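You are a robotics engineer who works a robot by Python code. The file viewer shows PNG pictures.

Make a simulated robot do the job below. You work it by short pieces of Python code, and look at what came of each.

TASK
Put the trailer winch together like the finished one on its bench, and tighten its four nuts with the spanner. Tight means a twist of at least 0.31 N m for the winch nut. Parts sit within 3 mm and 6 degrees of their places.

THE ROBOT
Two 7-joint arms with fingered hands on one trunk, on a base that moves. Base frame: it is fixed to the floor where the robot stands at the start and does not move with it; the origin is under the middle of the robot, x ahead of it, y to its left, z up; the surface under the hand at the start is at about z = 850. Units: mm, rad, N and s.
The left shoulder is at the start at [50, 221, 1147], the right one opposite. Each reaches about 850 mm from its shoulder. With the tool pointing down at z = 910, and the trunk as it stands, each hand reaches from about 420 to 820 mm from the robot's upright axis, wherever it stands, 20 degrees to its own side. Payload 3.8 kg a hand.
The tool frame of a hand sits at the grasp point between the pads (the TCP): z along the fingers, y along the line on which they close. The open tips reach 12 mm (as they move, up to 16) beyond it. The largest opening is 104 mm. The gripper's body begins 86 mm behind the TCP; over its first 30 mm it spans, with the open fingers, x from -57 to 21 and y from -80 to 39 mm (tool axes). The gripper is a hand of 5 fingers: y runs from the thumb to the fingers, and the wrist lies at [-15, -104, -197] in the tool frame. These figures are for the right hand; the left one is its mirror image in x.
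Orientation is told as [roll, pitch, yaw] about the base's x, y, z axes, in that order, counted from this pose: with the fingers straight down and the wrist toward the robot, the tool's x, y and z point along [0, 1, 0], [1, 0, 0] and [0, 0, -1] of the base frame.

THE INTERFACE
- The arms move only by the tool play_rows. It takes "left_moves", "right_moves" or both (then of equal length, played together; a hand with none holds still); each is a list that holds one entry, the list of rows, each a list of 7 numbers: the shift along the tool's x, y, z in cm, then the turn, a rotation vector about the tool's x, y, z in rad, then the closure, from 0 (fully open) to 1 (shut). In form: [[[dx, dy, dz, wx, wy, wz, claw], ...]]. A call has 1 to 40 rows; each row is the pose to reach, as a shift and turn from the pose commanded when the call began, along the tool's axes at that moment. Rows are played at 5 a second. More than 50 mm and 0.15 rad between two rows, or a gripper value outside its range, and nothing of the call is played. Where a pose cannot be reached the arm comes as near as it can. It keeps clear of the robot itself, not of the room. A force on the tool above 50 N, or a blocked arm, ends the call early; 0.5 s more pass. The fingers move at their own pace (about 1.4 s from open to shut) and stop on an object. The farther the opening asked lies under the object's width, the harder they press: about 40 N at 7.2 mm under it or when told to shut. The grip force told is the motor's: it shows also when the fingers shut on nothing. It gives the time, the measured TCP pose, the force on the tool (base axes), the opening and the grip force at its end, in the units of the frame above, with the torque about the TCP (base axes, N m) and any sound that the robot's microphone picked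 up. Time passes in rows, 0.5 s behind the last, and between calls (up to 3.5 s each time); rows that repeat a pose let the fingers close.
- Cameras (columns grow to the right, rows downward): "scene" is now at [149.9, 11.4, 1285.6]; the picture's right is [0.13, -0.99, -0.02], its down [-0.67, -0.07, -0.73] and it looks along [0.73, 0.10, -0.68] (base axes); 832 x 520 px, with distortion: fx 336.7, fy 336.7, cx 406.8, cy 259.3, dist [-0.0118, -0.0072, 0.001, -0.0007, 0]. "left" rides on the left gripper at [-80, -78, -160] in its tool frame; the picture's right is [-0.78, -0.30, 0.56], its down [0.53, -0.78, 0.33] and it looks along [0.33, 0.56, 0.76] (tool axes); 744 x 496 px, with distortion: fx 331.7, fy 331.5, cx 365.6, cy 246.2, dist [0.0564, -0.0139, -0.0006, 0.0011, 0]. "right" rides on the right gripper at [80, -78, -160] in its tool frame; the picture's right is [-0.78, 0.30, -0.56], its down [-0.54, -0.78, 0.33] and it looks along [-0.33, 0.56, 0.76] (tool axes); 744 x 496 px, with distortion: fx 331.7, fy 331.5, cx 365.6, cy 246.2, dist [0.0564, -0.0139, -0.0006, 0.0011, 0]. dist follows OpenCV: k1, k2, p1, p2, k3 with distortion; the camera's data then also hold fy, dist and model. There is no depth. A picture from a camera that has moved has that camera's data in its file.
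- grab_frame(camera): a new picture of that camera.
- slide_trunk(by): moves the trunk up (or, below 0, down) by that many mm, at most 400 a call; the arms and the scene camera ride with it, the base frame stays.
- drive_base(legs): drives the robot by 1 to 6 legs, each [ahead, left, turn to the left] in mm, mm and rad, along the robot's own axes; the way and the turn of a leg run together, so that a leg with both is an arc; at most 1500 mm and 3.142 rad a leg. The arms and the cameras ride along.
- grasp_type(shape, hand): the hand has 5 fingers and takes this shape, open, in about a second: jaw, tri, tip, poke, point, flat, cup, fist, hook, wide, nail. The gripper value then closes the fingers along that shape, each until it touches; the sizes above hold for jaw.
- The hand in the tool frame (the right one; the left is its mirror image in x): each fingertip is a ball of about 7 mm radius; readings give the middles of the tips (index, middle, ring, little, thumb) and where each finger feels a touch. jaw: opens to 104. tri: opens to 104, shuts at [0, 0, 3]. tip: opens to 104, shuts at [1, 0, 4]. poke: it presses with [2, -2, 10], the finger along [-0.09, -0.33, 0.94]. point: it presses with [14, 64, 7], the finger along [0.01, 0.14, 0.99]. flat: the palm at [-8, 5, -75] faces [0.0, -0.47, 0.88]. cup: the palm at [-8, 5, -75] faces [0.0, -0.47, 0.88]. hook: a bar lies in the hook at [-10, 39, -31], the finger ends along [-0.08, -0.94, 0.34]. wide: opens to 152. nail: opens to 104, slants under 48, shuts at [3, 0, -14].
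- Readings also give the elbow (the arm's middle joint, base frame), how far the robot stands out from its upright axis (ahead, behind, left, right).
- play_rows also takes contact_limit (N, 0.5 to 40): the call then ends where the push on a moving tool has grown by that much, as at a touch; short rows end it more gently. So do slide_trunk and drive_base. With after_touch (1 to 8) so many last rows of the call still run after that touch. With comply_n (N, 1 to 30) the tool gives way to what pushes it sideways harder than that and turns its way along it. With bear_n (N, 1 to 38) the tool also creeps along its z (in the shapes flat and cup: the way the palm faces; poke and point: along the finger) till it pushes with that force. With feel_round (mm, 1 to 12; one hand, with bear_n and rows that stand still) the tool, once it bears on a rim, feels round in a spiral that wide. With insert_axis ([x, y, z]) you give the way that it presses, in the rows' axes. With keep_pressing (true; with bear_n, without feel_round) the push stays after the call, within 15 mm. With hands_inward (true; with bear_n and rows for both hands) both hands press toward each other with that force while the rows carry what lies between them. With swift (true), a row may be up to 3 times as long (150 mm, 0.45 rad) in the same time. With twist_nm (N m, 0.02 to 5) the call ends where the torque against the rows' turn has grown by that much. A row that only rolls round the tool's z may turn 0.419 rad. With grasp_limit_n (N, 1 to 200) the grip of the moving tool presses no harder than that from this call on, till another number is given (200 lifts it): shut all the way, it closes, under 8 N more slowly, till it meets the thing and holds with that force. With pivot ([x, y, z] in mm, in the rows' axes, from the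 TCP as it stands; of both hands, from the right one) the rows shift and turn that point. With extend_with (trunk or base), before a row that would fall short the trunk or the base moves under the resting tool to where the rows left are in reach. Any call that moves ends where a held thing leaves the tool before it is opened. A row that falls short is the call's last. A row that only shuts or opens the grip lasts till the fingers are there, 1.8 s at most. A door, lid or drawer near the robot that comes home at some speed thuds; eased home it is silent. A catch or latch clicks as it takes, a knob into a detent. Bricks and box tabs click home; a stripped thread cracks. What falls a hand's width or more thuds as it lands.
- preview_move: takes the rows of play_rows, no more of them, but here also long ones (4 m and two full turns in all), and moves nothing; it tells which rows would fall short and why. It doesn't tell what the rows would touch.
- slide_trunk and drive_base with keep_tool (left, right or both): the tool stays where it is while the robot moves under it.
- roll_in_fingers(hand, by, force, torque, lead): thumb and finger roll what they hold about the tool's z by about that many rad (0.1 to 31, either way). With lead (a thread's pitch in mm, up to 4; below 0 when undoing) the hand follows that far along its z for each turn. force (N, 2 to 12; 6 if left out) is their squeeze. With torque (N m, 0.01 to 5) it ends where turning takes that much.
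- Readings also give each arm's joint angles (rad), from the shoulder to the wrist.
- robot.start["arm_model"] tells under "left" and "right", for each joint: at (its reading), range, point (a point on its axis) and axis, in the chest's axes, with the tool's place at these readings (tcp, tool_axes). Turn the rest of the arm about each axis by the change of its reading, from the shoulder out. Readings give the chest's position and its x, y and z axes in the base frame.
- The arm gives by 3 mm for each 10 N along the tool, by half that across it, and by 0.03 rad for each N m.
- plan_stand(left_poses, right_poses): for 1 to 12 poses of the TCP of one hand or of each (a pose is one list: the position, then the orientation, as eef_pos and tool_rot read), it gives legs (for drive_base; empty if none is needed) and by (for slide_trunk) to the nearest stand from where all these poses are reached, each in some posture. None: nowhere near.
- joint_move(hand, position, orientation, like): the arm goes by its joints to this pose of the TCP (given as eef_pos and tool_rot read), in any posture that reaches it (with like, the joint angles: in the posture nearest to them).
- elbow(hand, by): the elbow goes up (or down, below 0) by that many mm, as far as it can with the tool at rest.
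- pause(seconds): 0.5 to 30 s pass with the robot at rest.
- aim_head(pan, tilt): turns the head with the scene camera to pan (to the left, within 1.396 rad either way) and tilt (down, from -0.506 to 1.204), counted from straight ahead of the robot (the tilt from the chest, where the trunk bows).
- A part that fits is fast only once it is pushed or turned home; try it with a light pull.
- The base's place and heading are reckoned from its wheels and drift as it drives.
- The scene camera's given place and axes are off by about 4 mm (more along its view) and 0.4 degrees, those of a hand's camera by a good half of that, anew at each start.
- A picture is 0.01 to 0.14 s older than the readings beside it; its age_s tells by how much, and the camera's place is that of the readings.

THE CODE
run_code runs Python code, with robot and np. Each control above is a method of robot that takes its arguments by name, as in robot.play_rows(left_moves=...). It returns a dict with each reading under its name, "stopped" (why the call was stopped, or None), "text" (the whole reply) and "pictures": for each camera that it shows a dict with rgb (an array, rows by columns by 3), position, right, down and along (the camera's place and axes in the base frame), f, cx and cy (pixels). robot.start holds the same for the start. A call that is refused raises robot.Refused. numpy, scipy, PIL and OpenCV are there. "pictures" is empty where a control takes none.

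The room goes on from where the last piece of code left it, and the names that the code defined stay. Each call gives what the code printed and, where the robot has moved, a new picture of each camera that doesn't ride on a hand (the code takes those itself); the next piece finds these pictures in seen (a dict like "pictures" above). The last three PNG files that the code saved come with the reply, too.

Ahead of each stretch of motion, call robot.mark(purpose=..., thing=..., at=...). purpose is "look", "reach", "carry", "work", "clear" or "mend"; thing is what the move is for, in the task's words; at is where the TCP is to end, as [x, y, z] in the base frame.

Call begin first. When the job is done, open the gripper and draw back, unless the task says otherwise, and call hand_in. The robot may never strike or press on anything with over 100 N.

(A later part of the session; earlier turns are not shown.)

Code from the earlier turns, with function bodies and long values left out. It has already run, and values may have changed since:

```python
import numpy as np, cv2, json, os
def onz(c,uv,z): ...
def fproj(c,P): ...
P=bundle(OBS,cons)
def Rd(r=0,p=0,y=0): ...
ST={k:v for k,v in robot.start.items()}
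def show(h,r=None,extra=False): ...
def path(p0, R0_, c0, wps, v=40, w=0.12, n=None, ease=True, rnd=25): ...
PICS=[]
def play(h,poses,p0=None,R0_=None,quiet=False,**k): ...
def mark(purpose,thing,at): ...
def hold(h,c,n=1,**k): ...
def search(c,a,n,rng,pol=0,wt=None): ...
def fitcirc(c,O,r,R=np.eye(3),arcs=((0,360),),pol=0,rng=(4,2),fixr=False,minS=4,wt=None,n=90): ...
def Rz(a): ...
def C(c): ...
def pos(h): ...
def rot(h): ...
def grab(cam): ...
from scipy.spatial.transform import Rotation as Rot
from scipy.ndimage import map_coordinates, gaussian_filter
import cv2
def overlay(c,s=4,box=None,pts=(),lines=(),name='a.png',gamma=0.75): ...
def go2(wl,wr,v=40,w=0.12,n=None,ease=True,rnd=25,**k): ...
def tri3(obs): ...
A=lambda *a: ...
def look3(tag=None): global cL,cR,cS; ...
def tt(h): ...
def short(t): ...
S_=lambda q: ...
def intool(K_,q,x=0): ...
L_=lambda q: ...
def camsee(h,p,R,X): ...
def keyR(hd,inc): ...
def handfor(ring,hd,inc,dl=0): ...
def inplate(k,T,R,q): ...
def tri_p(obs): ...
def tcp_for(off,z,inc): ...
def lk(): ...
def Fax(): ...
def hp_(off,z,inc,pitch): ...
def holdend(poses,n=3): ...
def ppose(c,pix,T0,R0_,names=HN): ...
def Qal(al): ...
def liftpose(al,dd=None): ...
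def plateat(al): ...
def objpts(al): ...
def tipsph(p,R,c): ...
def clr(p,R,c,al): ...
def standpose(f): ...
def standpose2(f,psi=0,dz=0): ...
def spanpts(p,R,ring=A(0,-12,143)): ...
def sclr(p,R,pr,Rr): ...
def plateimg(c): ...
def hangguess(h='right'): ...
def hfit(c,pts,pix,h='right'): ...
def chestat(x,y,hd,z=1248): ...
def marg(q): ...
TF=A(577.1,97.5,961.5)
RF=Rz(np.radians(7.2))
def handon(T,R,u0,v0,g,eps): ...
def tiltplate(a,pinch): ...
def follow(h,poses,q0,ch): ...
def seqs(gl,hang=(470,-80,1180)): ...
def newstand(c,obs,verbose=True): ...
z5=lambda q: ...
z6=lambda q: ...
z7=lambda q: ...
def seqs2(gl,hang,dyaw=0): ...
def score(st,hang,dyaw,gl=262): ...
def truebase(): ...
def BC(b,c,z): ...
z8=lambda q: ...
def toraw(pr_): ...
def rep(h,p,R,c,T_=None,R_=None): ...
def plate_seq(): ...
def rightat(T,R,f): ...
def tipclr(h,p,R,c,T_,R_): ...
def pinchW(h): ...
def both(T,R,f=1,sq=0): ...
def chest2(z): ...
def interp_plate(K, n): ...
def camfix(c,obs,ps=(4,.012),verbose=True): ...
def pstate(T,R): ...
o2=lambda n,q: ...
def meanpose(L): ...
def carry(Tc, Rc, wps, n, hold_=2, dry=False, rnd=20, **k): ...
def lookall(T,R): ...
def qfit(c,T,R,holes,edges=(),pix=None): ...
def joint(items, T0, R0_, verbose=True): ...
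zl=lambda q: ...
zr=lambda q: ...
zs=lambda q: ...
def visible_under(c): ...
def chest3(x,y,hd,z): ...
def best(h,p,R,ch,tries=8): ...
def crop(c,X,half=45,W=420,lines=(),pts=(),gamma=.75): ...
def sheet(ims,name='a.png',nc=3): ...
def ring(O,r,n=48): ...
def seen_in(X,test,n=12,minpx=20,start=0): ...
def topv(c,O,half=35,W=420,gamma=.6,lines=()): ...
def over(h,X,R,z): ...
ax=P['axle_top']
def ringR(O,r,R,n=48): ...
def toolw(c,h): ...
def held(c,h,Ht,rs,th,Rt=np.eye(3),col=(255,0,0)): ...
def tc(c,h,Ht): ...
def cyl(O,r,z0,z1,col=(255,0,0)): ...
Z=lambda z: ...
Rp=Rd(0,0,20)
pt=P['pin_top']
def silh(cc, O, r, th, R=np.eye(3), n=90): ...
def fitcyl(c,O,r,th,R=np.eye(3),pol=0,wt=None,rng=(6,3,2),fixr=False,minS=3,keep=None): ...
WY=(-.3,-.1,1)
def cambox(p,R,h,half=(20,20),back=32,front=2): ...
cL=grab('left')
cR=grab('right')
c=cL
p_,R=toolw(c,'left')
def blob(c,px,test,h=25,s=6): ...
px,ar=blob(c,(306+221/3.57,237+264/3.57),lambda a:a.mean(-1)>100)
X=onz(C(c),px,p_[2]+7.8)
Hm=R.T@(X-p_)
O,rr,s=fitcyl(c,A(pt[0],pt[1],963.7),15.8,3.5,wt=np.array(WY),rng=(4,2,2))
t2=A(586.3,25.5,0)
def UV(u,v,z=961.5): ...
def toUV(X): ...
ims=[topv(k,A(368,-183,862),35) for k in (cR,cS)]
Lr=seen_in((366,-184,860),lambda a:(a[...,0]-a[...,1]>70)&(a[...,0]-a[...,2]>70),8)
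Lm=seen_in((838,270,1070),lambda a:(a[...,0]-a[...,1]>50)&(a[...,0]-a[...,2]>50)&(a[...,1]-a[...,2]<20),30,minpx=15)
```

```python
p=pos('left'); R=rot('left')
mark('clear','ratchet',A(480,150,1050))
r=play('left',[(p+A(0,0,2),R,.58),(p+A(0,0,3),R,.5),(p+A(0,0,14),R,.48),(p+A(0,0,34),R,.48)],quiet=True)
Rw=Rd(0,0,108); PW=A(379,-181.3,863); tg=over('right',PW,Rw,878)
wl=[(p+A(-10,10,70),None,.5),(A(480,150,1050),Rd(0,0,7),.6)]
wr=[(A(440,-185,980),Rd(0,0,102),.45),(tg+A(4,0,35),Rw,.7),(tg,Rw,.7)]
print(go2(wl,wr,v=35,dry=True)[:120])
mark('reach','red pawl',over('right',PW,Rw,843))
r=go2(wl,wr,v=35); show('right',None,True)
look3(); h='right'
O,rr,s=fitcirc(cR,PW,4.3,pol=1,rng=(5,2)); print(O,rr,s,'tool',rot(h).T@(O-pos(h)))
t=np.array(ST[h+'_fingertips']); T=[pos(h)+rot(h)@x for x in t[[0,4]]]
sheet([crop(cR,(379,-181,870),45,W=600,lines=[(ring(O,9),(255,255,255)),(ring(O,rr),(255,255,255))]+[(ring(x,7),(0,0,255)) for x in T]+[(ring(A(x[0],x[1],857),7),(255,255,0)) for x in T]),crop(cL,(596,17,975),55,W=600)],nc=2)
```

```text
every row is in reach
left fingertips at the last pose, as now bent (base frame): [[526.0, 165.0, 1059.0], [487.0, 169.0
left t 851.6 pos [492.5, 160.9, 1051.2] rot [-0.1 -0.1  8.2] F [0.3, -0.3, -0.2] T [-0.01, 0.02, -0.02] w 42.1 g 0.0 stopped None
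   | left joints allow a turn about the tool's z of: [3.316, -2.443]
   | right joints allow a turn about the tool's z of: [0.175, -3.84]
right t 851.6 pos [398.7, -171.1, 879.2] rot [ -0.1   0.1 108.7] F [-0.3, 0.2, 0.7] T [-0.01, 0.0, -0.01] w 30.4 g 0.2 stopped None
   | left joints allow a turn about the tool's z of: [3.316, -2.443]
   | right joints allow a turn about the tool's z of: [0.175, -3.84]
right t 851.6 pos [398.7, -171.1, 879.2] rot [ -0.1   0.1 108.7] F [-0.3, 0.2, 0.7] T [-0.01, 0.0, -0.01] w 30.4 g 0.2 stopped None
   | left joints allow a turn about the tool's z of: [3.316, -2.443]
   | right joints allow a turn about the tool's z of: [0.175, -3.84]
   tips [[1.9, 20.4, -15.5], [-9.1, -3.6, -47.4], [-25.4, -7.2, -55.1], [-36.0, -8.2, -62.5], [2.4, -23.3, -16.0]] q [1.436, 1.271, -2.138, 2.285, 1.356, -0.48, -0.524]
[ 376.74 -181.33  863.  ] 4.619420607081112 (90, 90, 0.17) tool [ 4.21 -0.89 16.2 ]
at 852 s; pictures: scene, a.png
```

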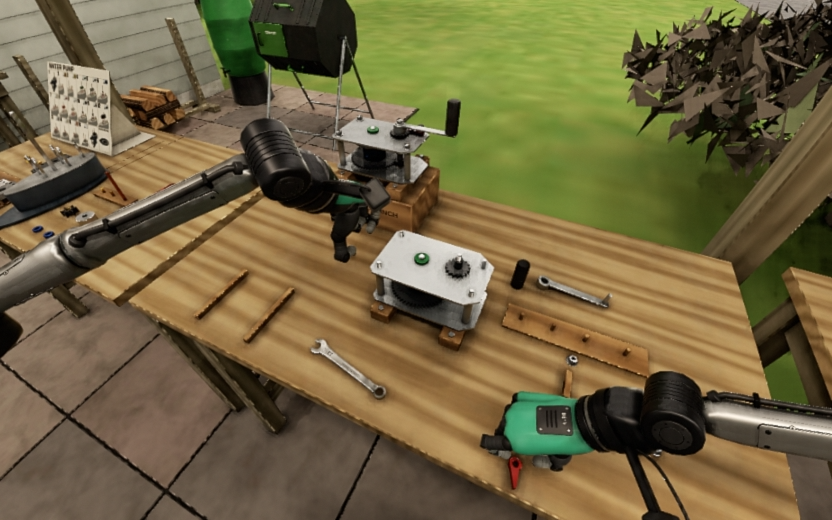

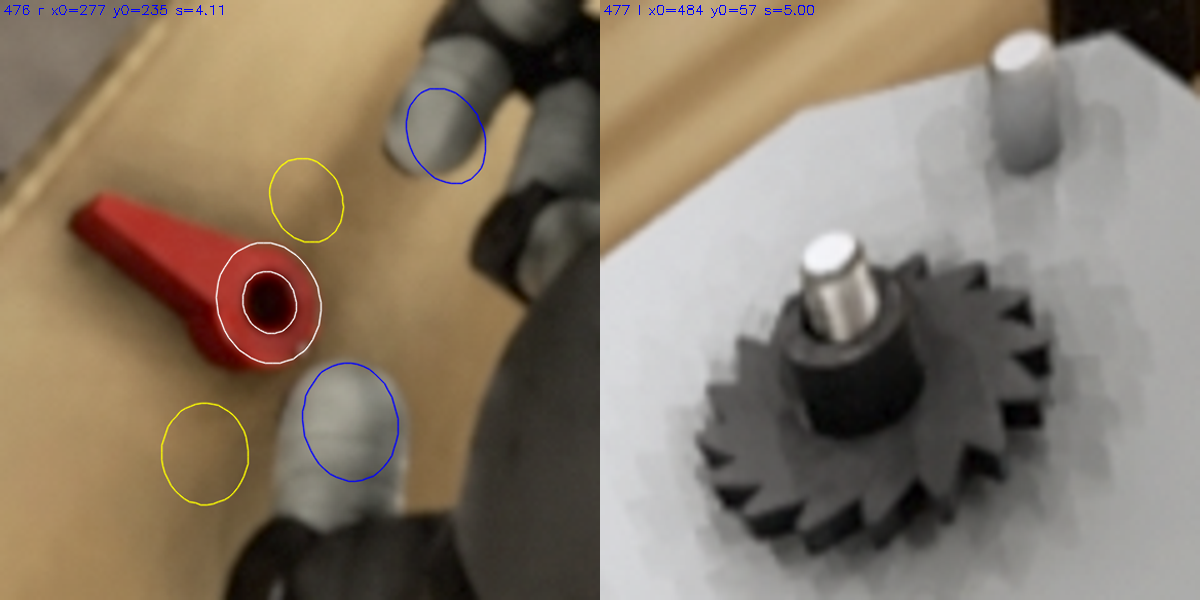

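```python
p=A(O[0],O[1],0)-Rw@A(3.8,-1.5,0)
r=play(h,[(A(p[0],p[1],z),Rw,.7) for z in (873,866,859,854,850,847,844.5,842.5,840.5,839)],contact_limit=3)
r=hold(h,1,6,grasp_limit_n=7,bear_n=3); print(ST[h+'_fingertips'],pos(h))
c0=grab(h); O0,rr,s=fitcirc(c0,O,4.5,pol=1,rng=(5,2)); H0=rot(h).T@(O0-pos(h)); print(O0,rr,s,'tool',H0)
sheet([crop(c0,O0,35,W=600,lines=[(ring(O0,9),(255,255,255)),(ring(O0,rr),(255,255,255))],gamma=.55),topv(c0,O0+A(-10,0,0),30,W=600)],nc=2)
```

```text
right t 854.3 pos [398.5, -170.9, 842.0] rot [ -0.1   0.  108.7] F [0.2, -0.7, 2.0] T [0.02, -0.01, 0.02] w 30.3 g 0.1 stopped stopped in row 10 (right hand): the force on the tool changed by as much as was asked; the commanded pose now lies on the row's line, as far along as the tool got
   | right_touch: [[5.6, 18.4, -5.4], -, -, -, -]
   | right joints allow a turn about the tool's z of: [0.0, -3.84]
   | stopped in row 10 (right hand): the force on the tool changed by as much as was asked; the commanded pose now lies on the row's line, as far along as the tool got
right t 857.0 pos [397.7, -170.7, 843.7] rot [ -0.1   0.  108.7] F [1.2, -0.5, 3.0] T [0.02, 0.05, -0.03] w 12.3 g 7.3 stopped None
   | left_mean force: [0.31, -0.21, -0.09]
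   | right_mean force: [0.49, -0.76, 3.53]
   | right_touch: [[2.3, 9.0, -9.7], -, -, -, [3.8, -10.4, -13.3]]
   | right joints allow a turn about the tool's z of: [0.0, -3.84]
[[3.0, 13.2, -13.8], [-9.2, -3.1, -58.2], [-24.6, -6.1, -65.7], [-37.1, -5.8, -70.3], [3.0, -14.5, -14.8]] [ 379.46 -178.77  843.7 ]
[ 374.66 -182.23  863.  ] 4.235164867394095 (90, 73, 0.31) tool [  5.61  -1.81 -19.31]
at 857 s; pictures: scene, a.png
```

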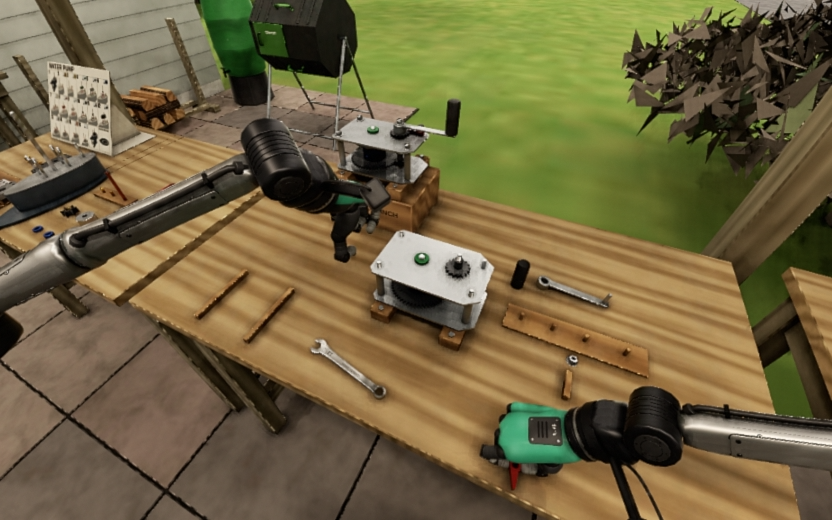

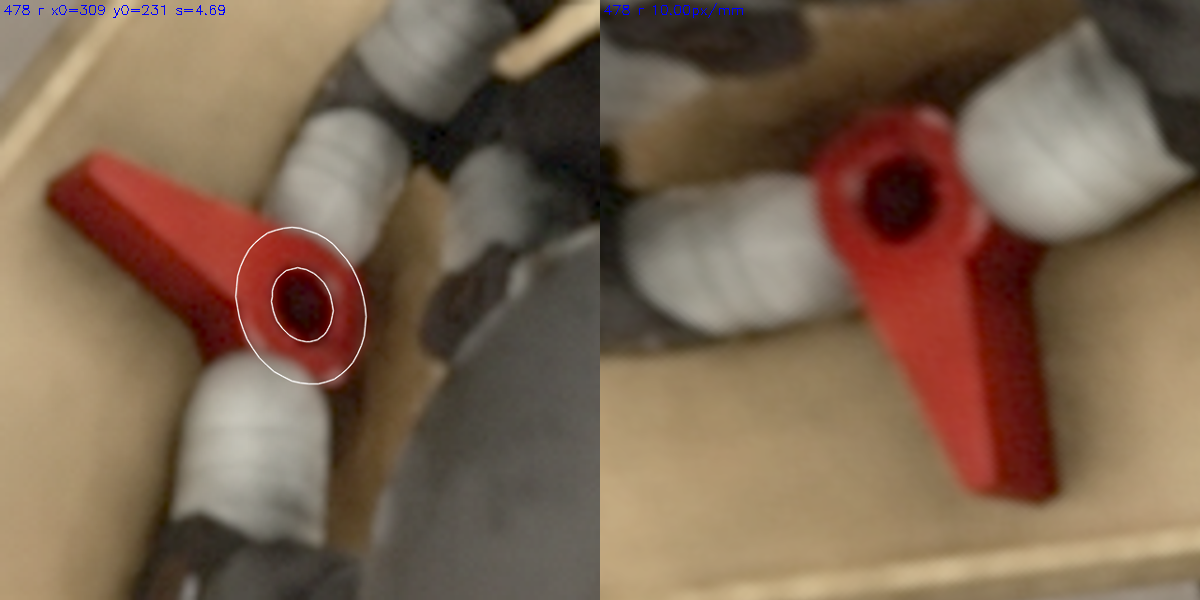

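```python
PIN=UV(31,-112,981.5); Rq=Rd(0,0,27); Hp=A(3,-.8,0); tgt=A(PIN[0],PIN[1],0)-Rq@Hp; tgt[2]=1003
mark('carry','red pawl',tgt-A(0,0,48))
p=pos(h); R=rot(h)
rows=[(p+A(0,0,dz),R,1) for dz in (3,9,17)]+path(p+A(0,0,17),R,1,[(p+A(30,10,90),Rd(0,0,100),1),(A(540,-110,1020),Rd(0,0,55),1),(tgt+A(-10,-14,12),Rq,1),(tgt,Rq,1)],v=32,rnd=30)
r=play(h,rows); print(tt(h),pos(h))
look3(); sheet([crop(cR,PIN+A(0,0,20),42,W=500,gamma=.55),crop(cL,PIN+A(0,0,20),45,W=500),crop(cS,PIN+A(0,0,20),45,W=500)]); overlay(C(cR),1,name='b.png')
```

```text
right t 861.3 pos [640.4, -0.4, 1000.7] rot [ 0.   0.3 27.9] F [-0.9, 0.3, -0.2] T [0.01, -0.01, 0.01] w 12.1 g 6.7 stopped None
   | right_touch: [[1.6, 8.3, -12.4], -, -, -, [3.0, -10.0, -13.2]]
   | right joints allow a turn about the tool's z of: [2.094, -2.269]
[1.6, 8.3, -12.4] None [3.0, -10.0, -13.2] [ 624.56  -11.95 1000.7 ]
at 861 s; pictures: scene, a.png, b.png
```

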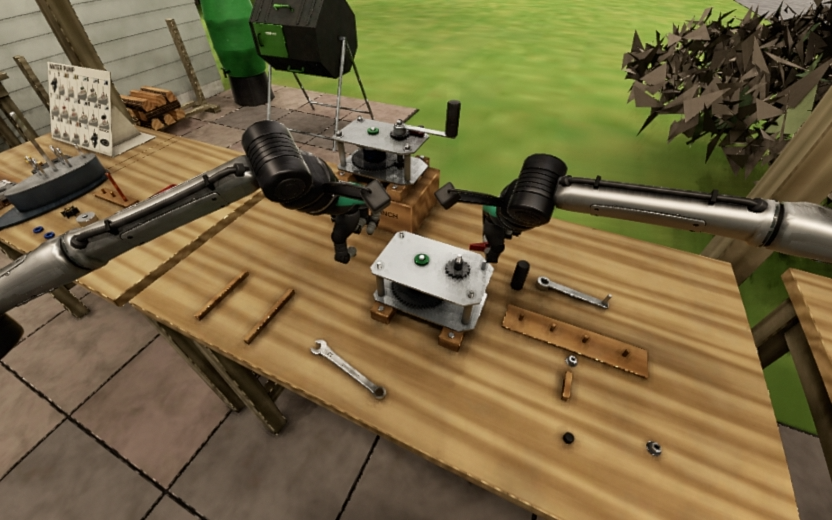

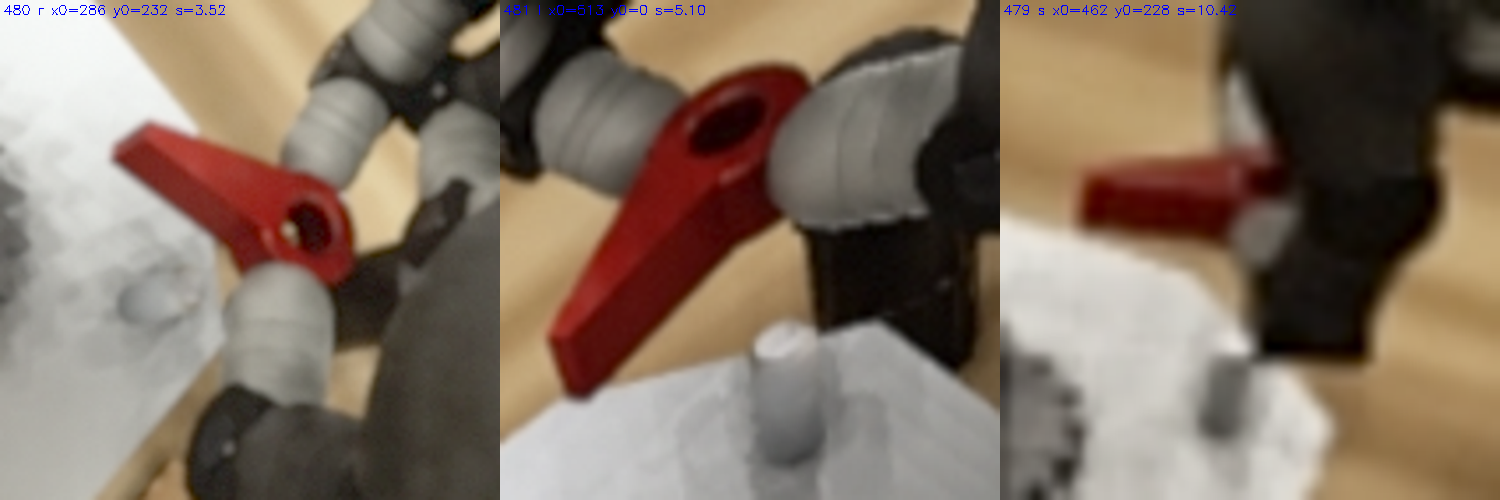

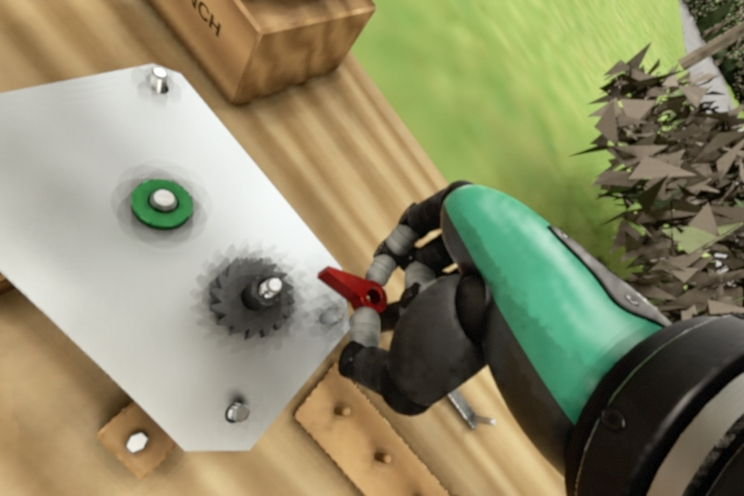

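```python
def cp(x0,y0,s,X,Y): return (x0+(X+.5)/s-.5,y0+(Y+.5)/s-.5)
sheet([crop(cR,PIN+A(0,0,15),24,W=700,gamma=.9),crop(cL,PIN+A(0,0,20),32,W=700,gamma=.9)],nc=2)
pinR,pinL=cp(286,232,3.52,187,298),cp(513,0,5.1,286,340)
hR,hL=cp(286,232,3.52,306,226),cp(513,0,5.1,227,122)
X1=tri3([(C(cR),pinR),(C(cL),pinL)]); X2=tri3([(C(cR),hR),(C(cL),hL)]); X3=tri3([(C(cR),cp(286,232,3.52,158,131)),(C(cL),cp(513,0,5.1,57,338))])
print(X1,X2,X3,X1[0]-X2[0],X3[0]-X2[0])
print(onz(C(cR),pinR,X1[0][2]),onz(C(cR),hR,X2[0][2]),onz(C(cL),pinL,X1[0][2]),onz(C(cL),hL,X2[0][2]))
print(rot(h).T@(X2[0]-pos(h)),PIN)
```

```text
(array([616.67, -10.56, 985.06]), [0.9, 0.9]) (array([ 619.06,   -7.29, 1021.9 ]), [0.2, 0.2]) (array([ 612.7 ,   16.98, 1013.19]), [0.7, 0.7]) [ -2.39  -3.27 -36.84] [-6.36 24.27 -8.71]
[616.38 -11.44 985.06] [ 618.98   -7.49 1021.9 ] [616.96  -9.67 985.06] [ 619.15   -7.08 1021.9 ]
[  6.65  -2.9  -21.18] [621.89  -9.73 981.5 ]
at 861 s; pictures: a.png
```

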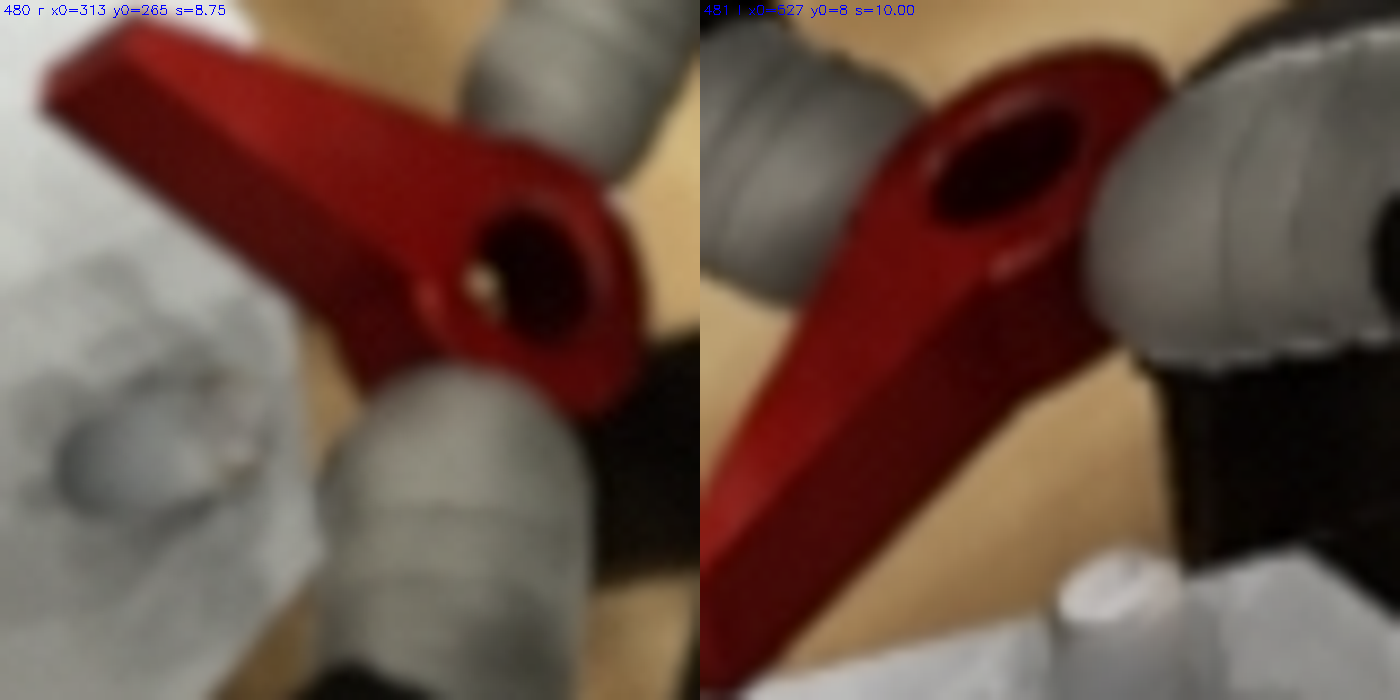

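```python
def pawl_lines(O,ang,tilt=0,H=12,col=(255,255,0)):
    # O: top centre of the bore
    R=Rz(np.radians(ang))@Rot.from_euler('y',tilt,degrees=True).as_matrix(); a=np.radians(np.linspace(43,317,30))
    out=np.vstack([np.c_[8.8*np.cos(a),8.8*np.sin(a),0*a],[[30,-1.8,0],[30,1.8,0],[6.4,6,0]]])
    return [(O+out@R.T,col),(O+(out-[0,0,H])@R.T,(0,255,255)),(ringR(O,4.3,R),col)]
def pin_lines(X,r,z0,z1,rt=None): return [(ring((X[0],X[1],z0),r),(255,0,0)),(ring((X[0],X[1],z1),rt or r),(255,0,0))]
p_,R=toolw(cR,h)
hR=cp(313,265,8.75,533,271); Ot=onz(C(cR),hR,p_[2]+18.3); print('hole',Ot,R.T@(Ot-p_))
pb=onz(C(cR),cp(313,265,8.75,112,462),961.5); print('pin base',pb,[onz(C(cR),cp(313,265,8.75,210,428),z) for z in (979,981.5,984)])
print('left',[onz(C(cL),cp(527,8,10,422,588),z) for z in (979,981.5,984)],onz(C(cL),cp(527,8,10,308,163),p_[2]+18.3))
print('post top',onz(C(cR),(269,289),1006.3))
L=pawl_lines(Ot,111)+pin_lines(pb,4,961.5,981.5,3.3)
sheet([crop(cR,PIN+A(0,0,15),30,W=480,gamma=.9,lines=L),crop(cL,PIN+A(0,0,15),45,W=480,gamma=.9,lines=L),crop(cS,PIN+A(0,0,15),45,W=480,gamma=.9,lines=L),
 crop(PICS[478],O0,35,W=480,lines=pawl_lines(onz(C(PICS[478]),cp(309,231,4.69,302,305),862),195.4)),crop(PICS[477],PIN-A(0,0,10),25,W=480,gamma=.9,lines=pin_lines(pb,4,961.5,981.5,3.3)),crop(PICS[459],PIN-A(0,0,10),25,W=480,gamma=.9,lines=pin_lines(pb,4,961.5,981.5,3.3))])
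```

```text
hole [ 621.7    -8.37 1019.  ] [  4.49  -1.03 -18.29]
pin base [620.84 -10.86 961.5 ] [array([619.61, -10.42, 979.  ]), array([618.21,  -9.94, 981.5 ]), array([616.81,  -9.45, 984.  ])]
left [array([622.41, -11.65, 979.  ]), array([620.12, -10.83, 981.5 ]), array([617.82, -10.01, 984.  ])] [ 621.99   -8.16 1019.  ]
post top [ 581.53   25.46 1006.3 ]
at 861 s; pictures: a.png
```

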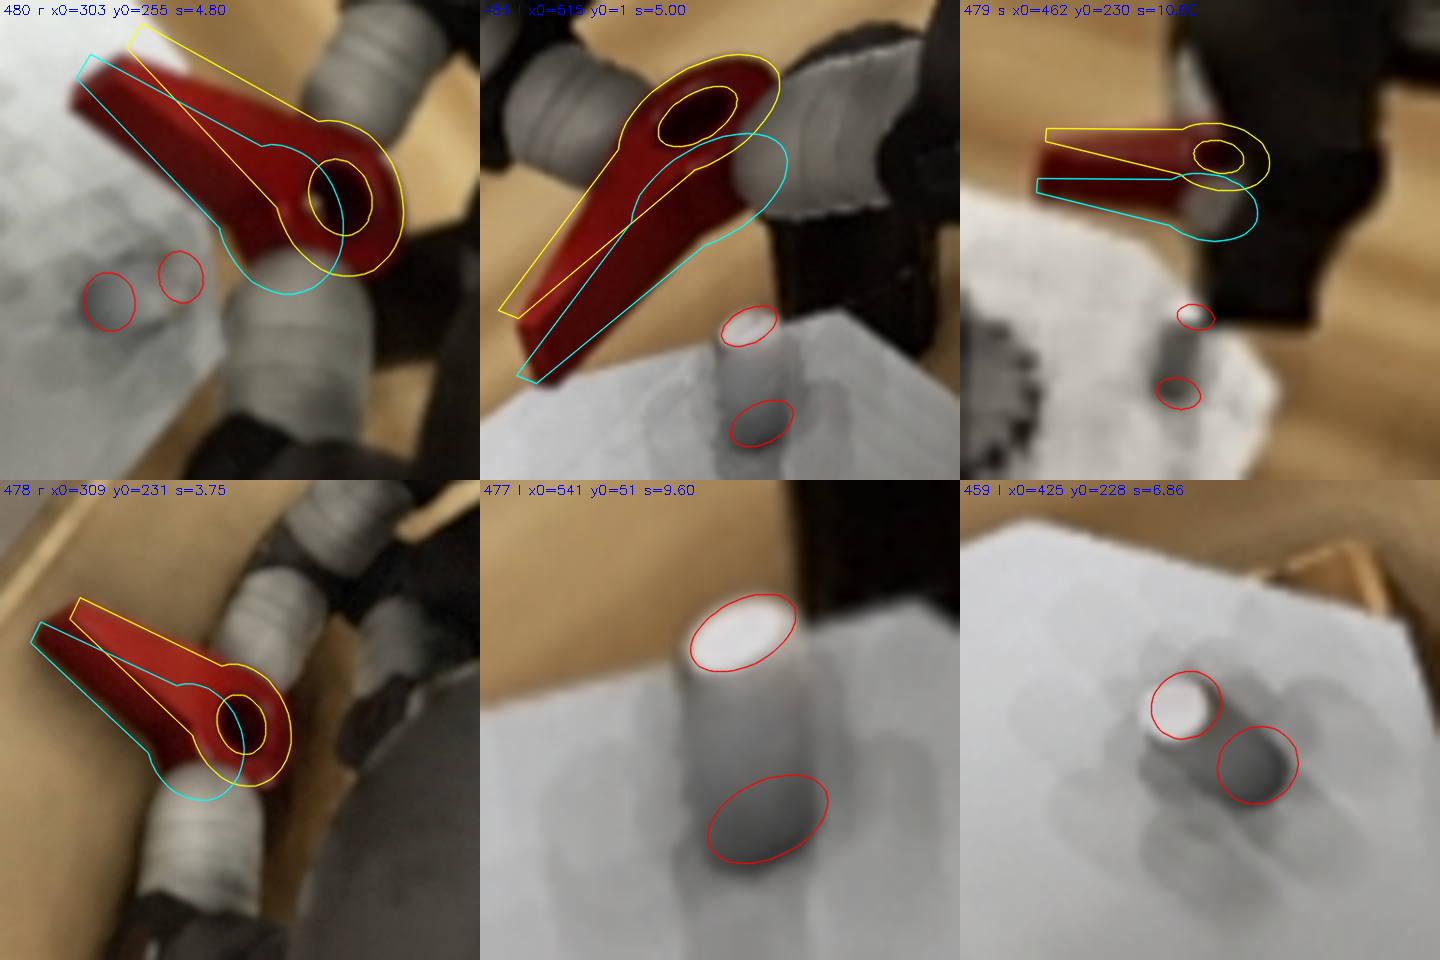

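```python
Rq=Rd(0,0,26); t2=A(622.8,-14.4,0)
r=play(h,[(A(t2[0],t2[1],z),Rq,1) for z in (994,987,981,977,974,971,967,963,959,956,954,952)],contact_limit=2.5); print(pos(h),tt(h))
look3(); sheet([crop(cR,PIN,42,W=500,gamma=.55),crop(cL,PIN,45,W=500),crop(cS,PIN,45,W=500)])
```

```text
right t 864.2 pos [637.3, -2.4, 953.7] rot [ 0.1 -0.2 26.9] F [1.3, -0.6, 1.2] T [0.01, -0.01, 0.03] w 12.2 g 7.2 stopped None
   | right_touch: [[2.0, 7.9, -11.8], -, -, -, [1.3, -10.3, -13.6]]
   | right joints allow a turn about the tool's z of: [2.094, -2.269]
[621.43 -13.9  953.7 ] [2.0, 7.9, -11.8] None [1.3, -10.3, -13.6]
at 864 s; pictures: scene, a.png
```

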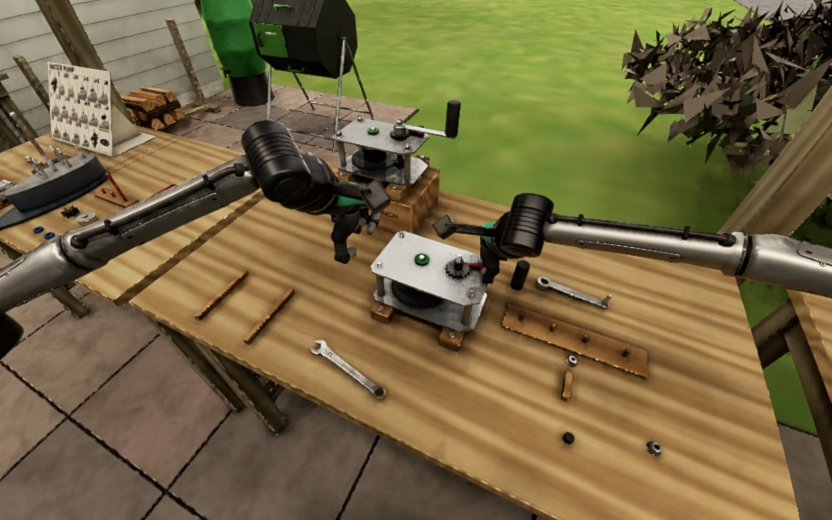

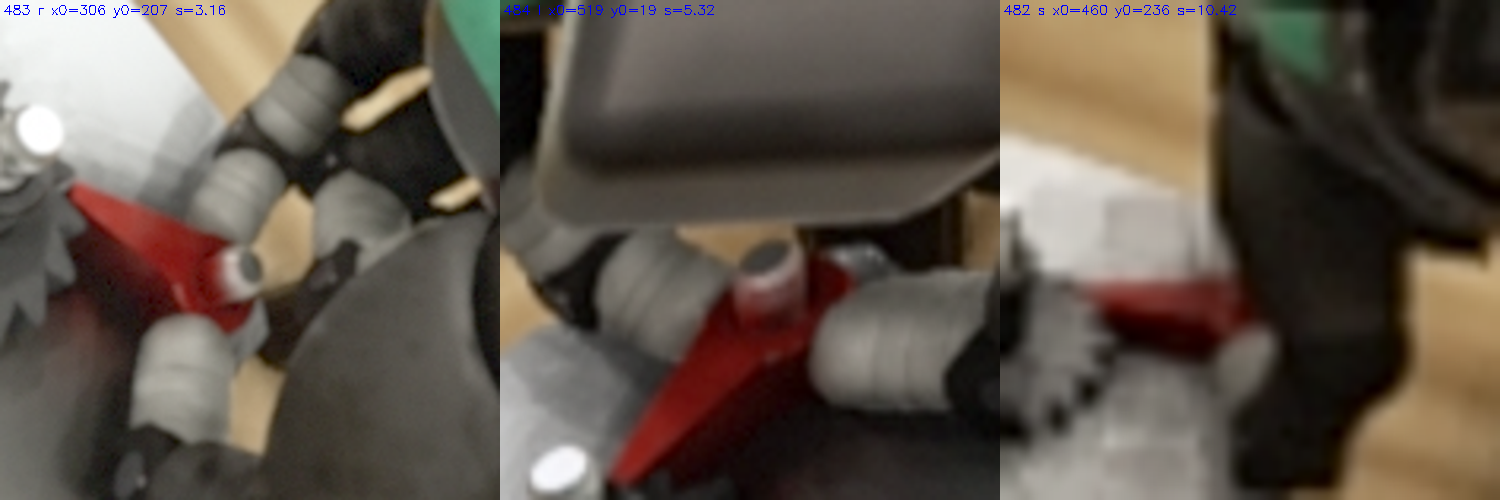

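```python
Pt=A(620.3,-10.7,973.5)
ims=[topv(k,A(605,10,973.5),35,W=480,lines=pawl_lines(Pt,117.6)[::2]) for k in (cR,cL)]
ims.append(crop(cR,A(605,10,973.5),35,W=480,lines=pawl_lines(Pt,117.6),gamma=.55))
# model: local fit using its post and FR stud
mp=P['m_nutpin']; mfr=P['m_nutFR']; mfl=P['m_nutFL']; ma=P['m_axle']
print(np.degrees(np.arctan2(*(ma-mp)[[1,0]])),np.degrees(np.arctan2(*(mfl-mfr)[[1,0]])),np.degrees(np.arctan2(*(P['FL_top']-P['FR_top'])[[1,0]])),np.degrees(np.arctan2(*(ax-pt)[[1,0]])))
Pm=Pt+(A(mp[0],mp[1],0)-A(pt[0],pt[1],0))+A(0,0,100); print(Pm)
for i in (459,444,447,66,0,471):
    ims.append(crop(PICS[i],Pm+A(-10,15,0),42,W=480,lines=pawl_lines(Pm,117.6)+[(ring(mp,3),(0,255,0)),(ring(mfr,3),(0,255,0))],gamma=.6))
sheet(ims)
```

```text
97.15748531862808 99.30492443620106 99.26625613973866 97.2606638827347
[ 846.46  259.61 1073.5 ]
at 864 s; pictures: a.png
```

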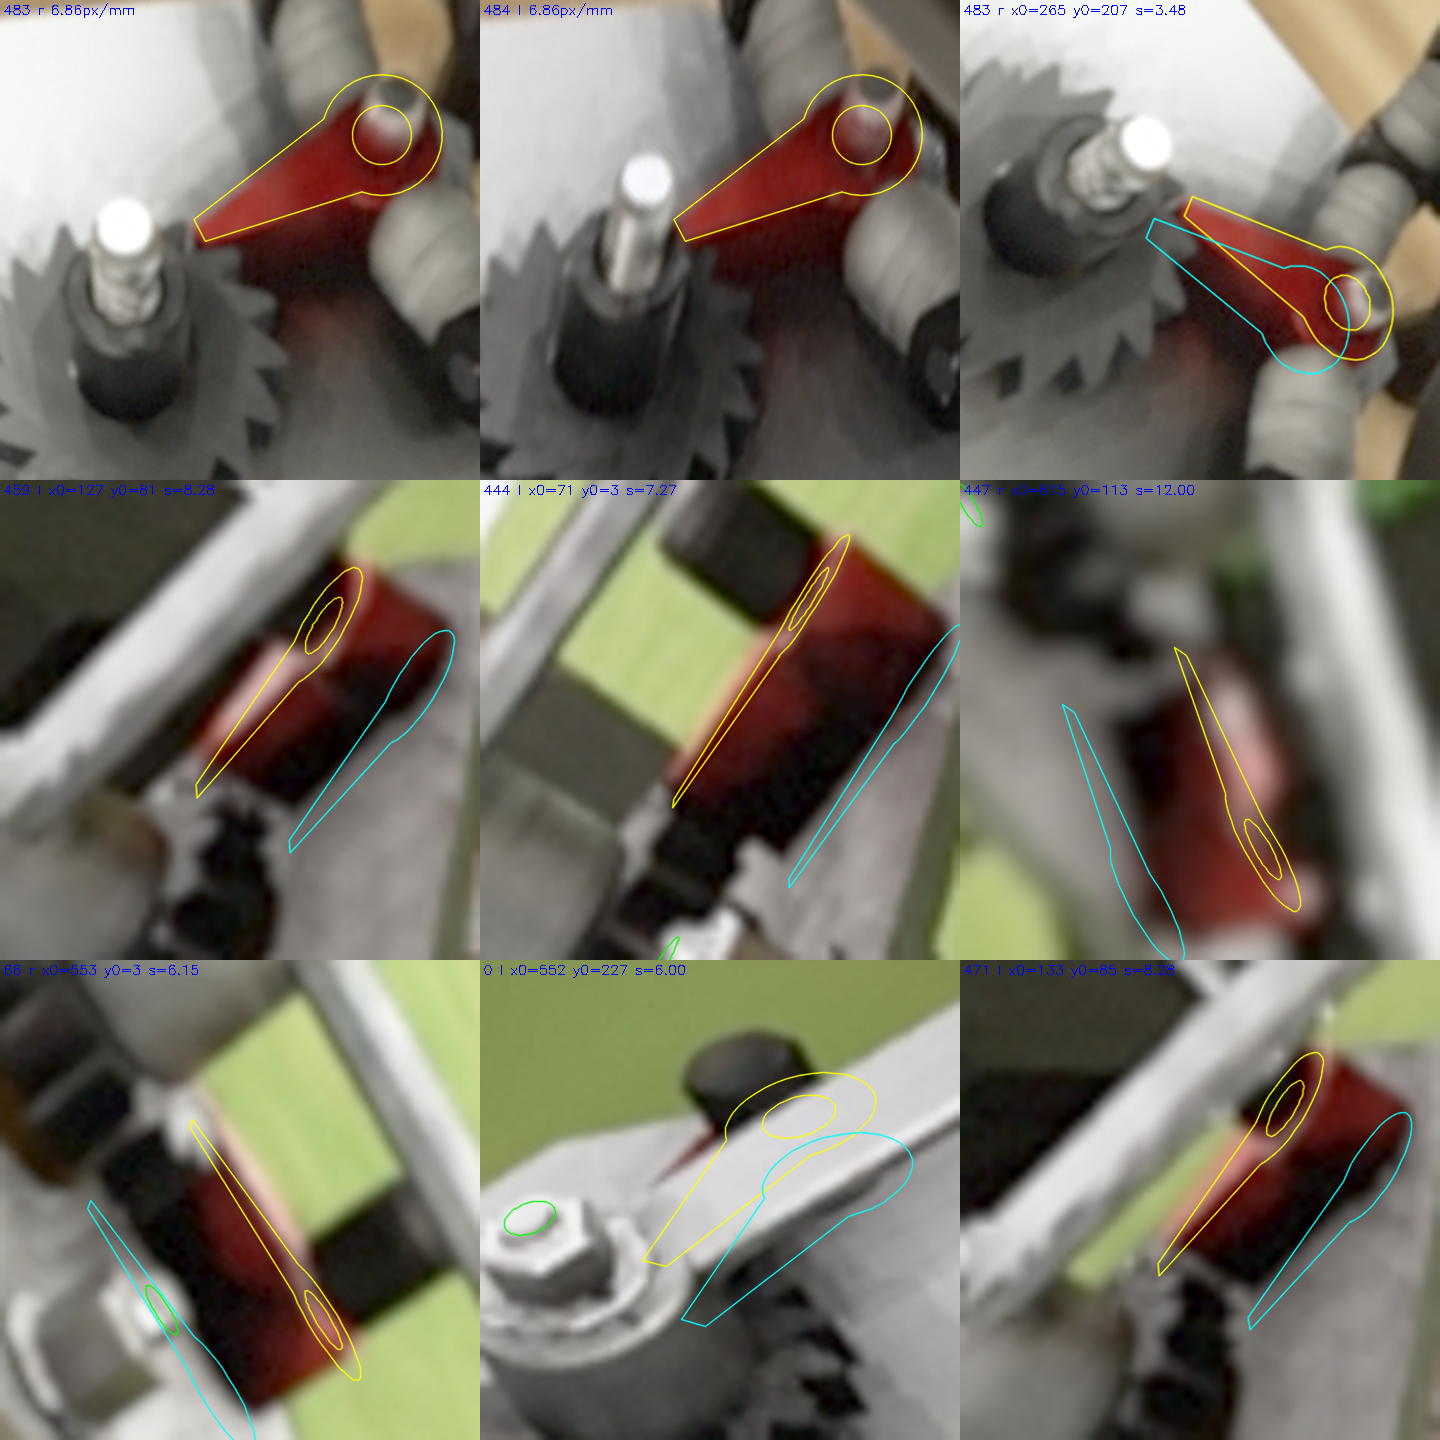

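```python
ims=[]
Lm=seen_in((838,270,1072),lambda a:(a[...,0]-a[...,1]>35)&(a[...,0]-a[...,2]>35)&(a[...,1]-a[...,2]<14),200,minpx=3)
LL=[]
for d,i in Lm:
    v=C(PICS[i])['position']-Pm; LL.append((round(np.degrees(np.arcsin(v[2]/np.linalg.norm(v)))),d,i,round(np.degrees(np.arctan2(v[1],v[0])))))
LL=sorted(LL,reverse=True); print(LL[:40]); print(sorted(LL,key=lambda x:x[1])[:25])
sheet([topv(PICS[0],Pm+A(-10,15,.5),40,W=640,lines=pawl_lines(Pm,117.6)[::2],gamma=.7),topv(PICS[0],Pm+A(-10,15,11.5),40,W=640,lines=[(ring(Pm,6.5),(255,255,0))],gamma=.5)],nc=2)
```

```text
[(22, 861, 86, -167), (22, 838, 132, -162), (22, 837, 129, -162), (22, 834, 98, -161), (22, 834, 96, -161), (22, 834, 90, -161), (22, 834, 88, -161), (22, 824, 178, -166), (22, 822, 182, -166), (22, 817, 209, -166), (22, 809, 174, -169), (22, 809, 162, -169), (22, 809, 157, -169), (22, 808, 171, -169), (21, 834, 155, -162), (21, 833, 153, -162), (21, 833, 149, -162), (21, 833, 147, -162), (21, 816, 241, -166), (21, 816, 240, -166), (21, 816, 233, -166), (21, 816, 230, -166), (21, 816, 228, -166), (21, 816, 226, -166), (21, 816, 224, -166), (21, 816, 222, -167), (21, 816, 219, -166), (21, 816, 217, -166), (21, 816, 215, -166), (21, 816, 213, -166), (21, 816, 211, -166), (21, 816, 205, -166), (21, 816, 203, -167), (21, 816, 197, -166), (21, 816, 194, -166), (21, 816, 192, -166), (21, 816, 185, -166), (19, 368, 64, -167), (18, 667, 24, -157), (18, 667, 19, -157)]
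[(0, 321, 1, 174), (8, 351, 66, -167), (19, 368, 64, -167), (15, 368, 11, -154), (6, 416, 446, -142), (5, 416, 444, -142), (5, 416, 443, -141), (11, 420, 440, -141), (5, 424, 82, -148), (11, 426, 12, -144), (16, 427, 84, -153), (11, 430, 81, -148), (15, 453, 70, -170), (6, 457, 474, -132), (6, 457, 462, -133), (10, 461, 463, -133), (13, 465, 459, -132), (14, 470, 471, -133), (16, 492, 484, -156), (16, 492, 481, -156), (16, 492, 477, -156), (18, 667, 24, -157), (18, 667, 19, -157), (10, 681, 470, -128), (10, 681, 466, -128)]
at 864 s; pictures: a.png
```

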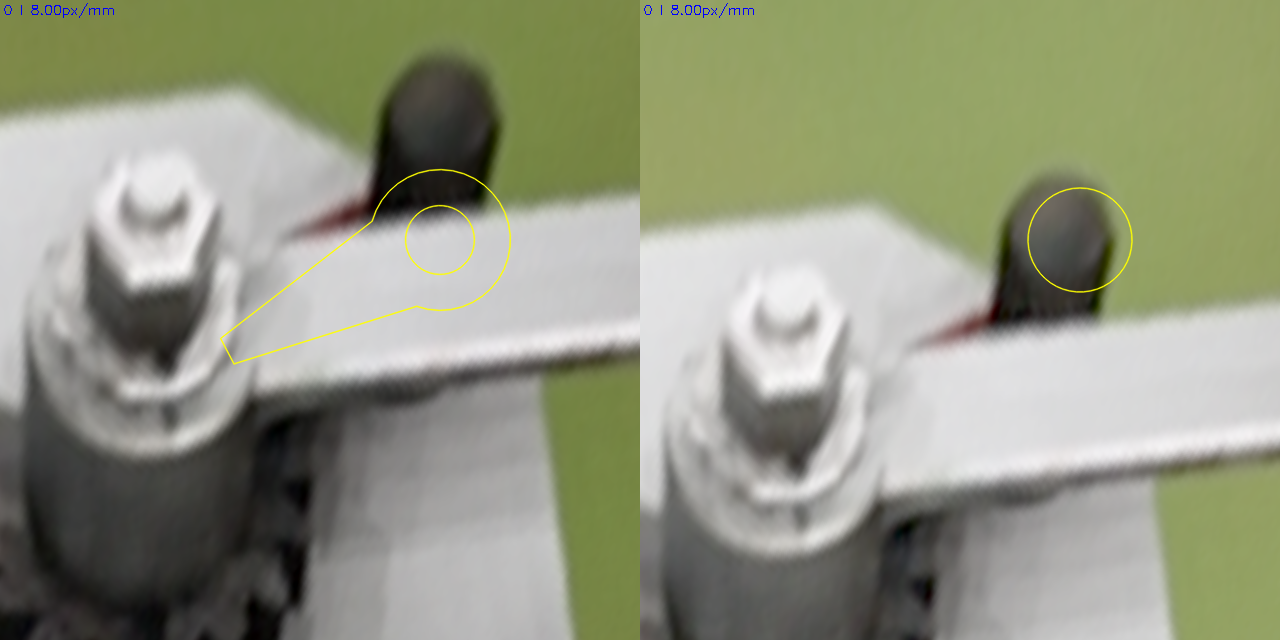

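```python
def redmap(c,O,half,W,bg=None):
    cc=C(c); g=(np.arange(W)+.5)/W*2*half-half; YY,XX=np.meshgrid(-g,-g)
    X=np.stack([O[0]+XX,O[1]+YY,O[2]+0*XX],-1).reshape(-1,3); px=fproj(cc,X).reshape(W,W,2).astype(np.float32)
    return cv2.remap(c['rgb'].astype(np.float32),px[...,0],px[...,1],cv2.INTER_CUBIC)
def edgefit(c,a,b,wt,rng=2.5,n=25):
    a,b=A(*a),A(*b); cc=C(c); X=a+np.linspace(0,1,n)[:,None]*(b-a); q=fproj(cc,X); t=q[-1]-q[0]; t/=np.linalg.norm(t); nn=np.tile([t[1],-t[0]],(n,1))
    out=[]
    for sg in (1,-1):
        qq,s=search(c,q,nn*sg,rng,0,wt); out.append((s.sum(),qq,s))
    _,qq,s=max(out,key=lambda x:x[0]); Y=np.array([onz(cc,k,a[2]) for k in qq])[s>3]
    d=np.linalg.svd(Y-Y.mean(0))[2][0]; d*=np.sign(d@(b-a)); return np.degrees(np.arctan2(d[1],d[0])),Y.mean(0),np.abs((Y-Y.mean(0))@np.cross(d,[0,0,1])).max(),len(Y)
O_=Pm+A(-10,15,.5)
def tp(O,half,W,X,Y): return A(O[0]+half-(Y+.5)*2*half/W,O[1]+half-(X+.5)*2*half/W,O[2])
for a,b in (((360,200),(295,232)),((350,205),(300,230)),((362,199),(315,222))):
    print(edgefit(PICS[0],tp(O_,40,640,*a),tp(O_,40,640,*b),(0,.5,.5)))
x0,y0=575,245; im=PICS[0]['rgb'][y0:y0+22,x0:x0+24]
ims=[cv2.resize(im,(480,480),interpolation=cv2.INTER_NEAREST),topv(PICS[0],tp(O_,40,640,330,220),14,W=480,gamma=.8),topv(PICS[476],A(365,-185,862),24,W=480)]
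sheet(ims)
c=PICS[476]; Oh=onz(C(c),cp(277,235,4.11,270,302),862); print(Oh)
for nm,sg in(('far',-1),('near',1)):
    R_=Rz(np.radians(197)); print(nm,edgefit(c,Oh+R_@A(10,5.3*sg,0),Oh+R_@A(26,2.5*sg,0),(0,.5,.5) if sg<0 else (1,0,0)))
```

```text
(np.float64(113.04390521717198), array([ 850.11,  273.59, 1074.  ]), np.float64(0.2055261959859203), 25)
(np.float64(103.7374017657176), array([ 846.69,  274.63, 1074.  ]), np.float64(0.19855919001243647), 20)
(np.float64(113.28816341752835), array([ 850.67,  272.22, 1074.  ]), np.float64(0.2809251585989382), 25)
[ 377.12 -180.74  862.  ]
far (np.float64(-149.19281716708429), array([ 358.82, -182.41,  862.  ]), np.float64(0.24494085618737255), 25)
near (np.float64(-170.283327081204), array([ 361.04, -189.62,  862.  ]), np.float64(0.10422385127911178), 25)
at 864 s; pictures: a.png
```

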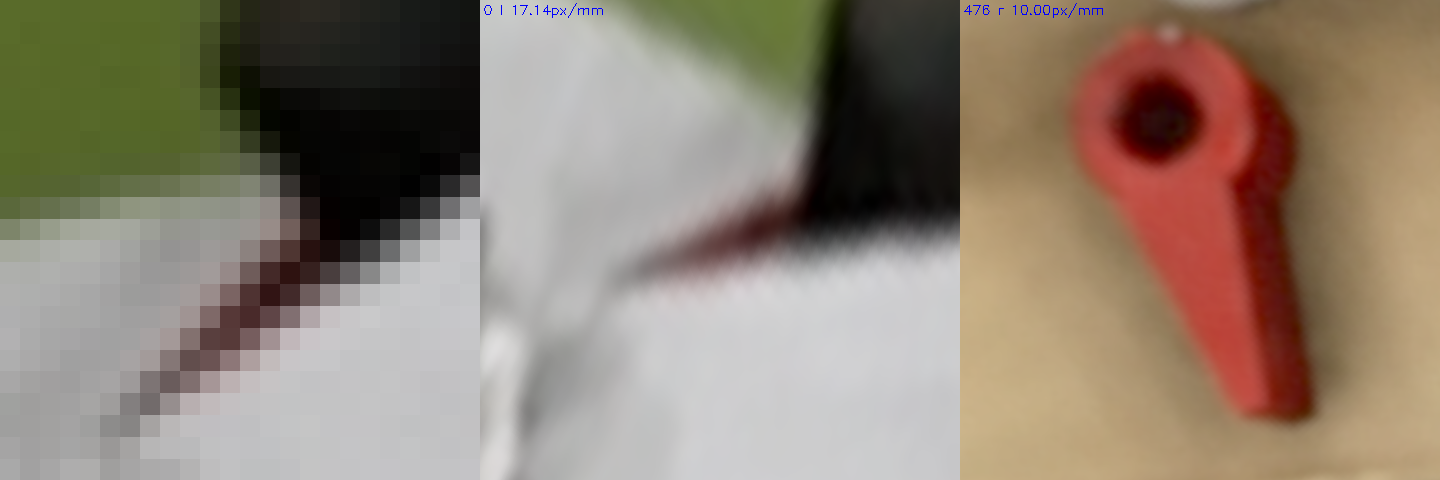

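```python
c=PICS[0]; cc=C(c)
print(edgefit(c,tp(O_,40,640,520,205),tp(O_,40,640,630,192),(0,0,1)))
d=A(np.cos(np.radians(97.3)),np.sin(np.radians(97.3)),0); n_=A(d[1],-d[0],0); o=tp(O_,40,640,368,222)
for gam in (1,2.2):
    G_=(c['rgb'][...,1]/255.)**gam; out=[]
    for s in np.arange(1,15,1.):
        t=np.arange(-5,8,.1); q=fproj(cc,o+s*d+t[:,None]*n_); v=map_coordinates(G_,[q[:,1],q[:,0]],order=1)
        b0,b1=v[:12].mean(),v[-15:].mean(); bg=np.where(t<0,b0,b1)
        out.append((s,((bg-v)/b1).sum()*.1))
    out=np.array(out); print(gam,out[:,1].round(2)); k=np.polyfit(out[1:10,0],out[1:10,1],1); print(np.degrees(np.arctan(-k[0])),-k[1]/k[0])
print(o, tp(O_+A(0,0,11),40,640,1057-640,232))
```

```text
(np.float64(-82.62778934054907), array([ 851.07,  242.81, 1074.  ]), np.float64(0.3469150589249706), 25)
1 [ 3.31  3.18  2.84  2.48  2.31  2.1   1.71  1.41  1.24  0.97  0.75  0.46  0.16 -0.07]
15.262194519851144 13.430260681345878
2.2 [ 5.38  5.02  4.61  4.25  4.08  3.85  3.22  2.7   2.5   1.98  1.51  0.95  0.38 -0.01]
20.525550653159154 15.554818415813761
[ 848.65  268.55 1074.  ] [ 847.4   262.43 1085.  ]
at 864 s; pictures: none, as the robot has not moved
```

```python
Pm=A(847,262.3,1074); ims=[]
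for i in (64,11,84,459,471,484):
    for th_ in (104,):
        L=[(l[0],(255,255,0)) for l in pawl_lines(Pm,104)[:1]]+[(l[0],(0,255,255)) for l in pawl_lines(Pm,118)[:1]]
        ims.append(crop(PICS[i],Pm+A(-4,12,-3),28,W=480,lines=[],gamma=.7))
sheet(ims,'a.png'); ims=[]
for i in (64,11,84,459,471,484):
    ims.append(topv(PICS[i],Pm+A(-4,12,0),40,W=480,gamma=.7,lines=[(pawl_lines(Pm,104)[0][0],(255,255,0))]))
sheet(ims,'b.png')
```

```text
at 864 s; pictures: a.png, b.png
```

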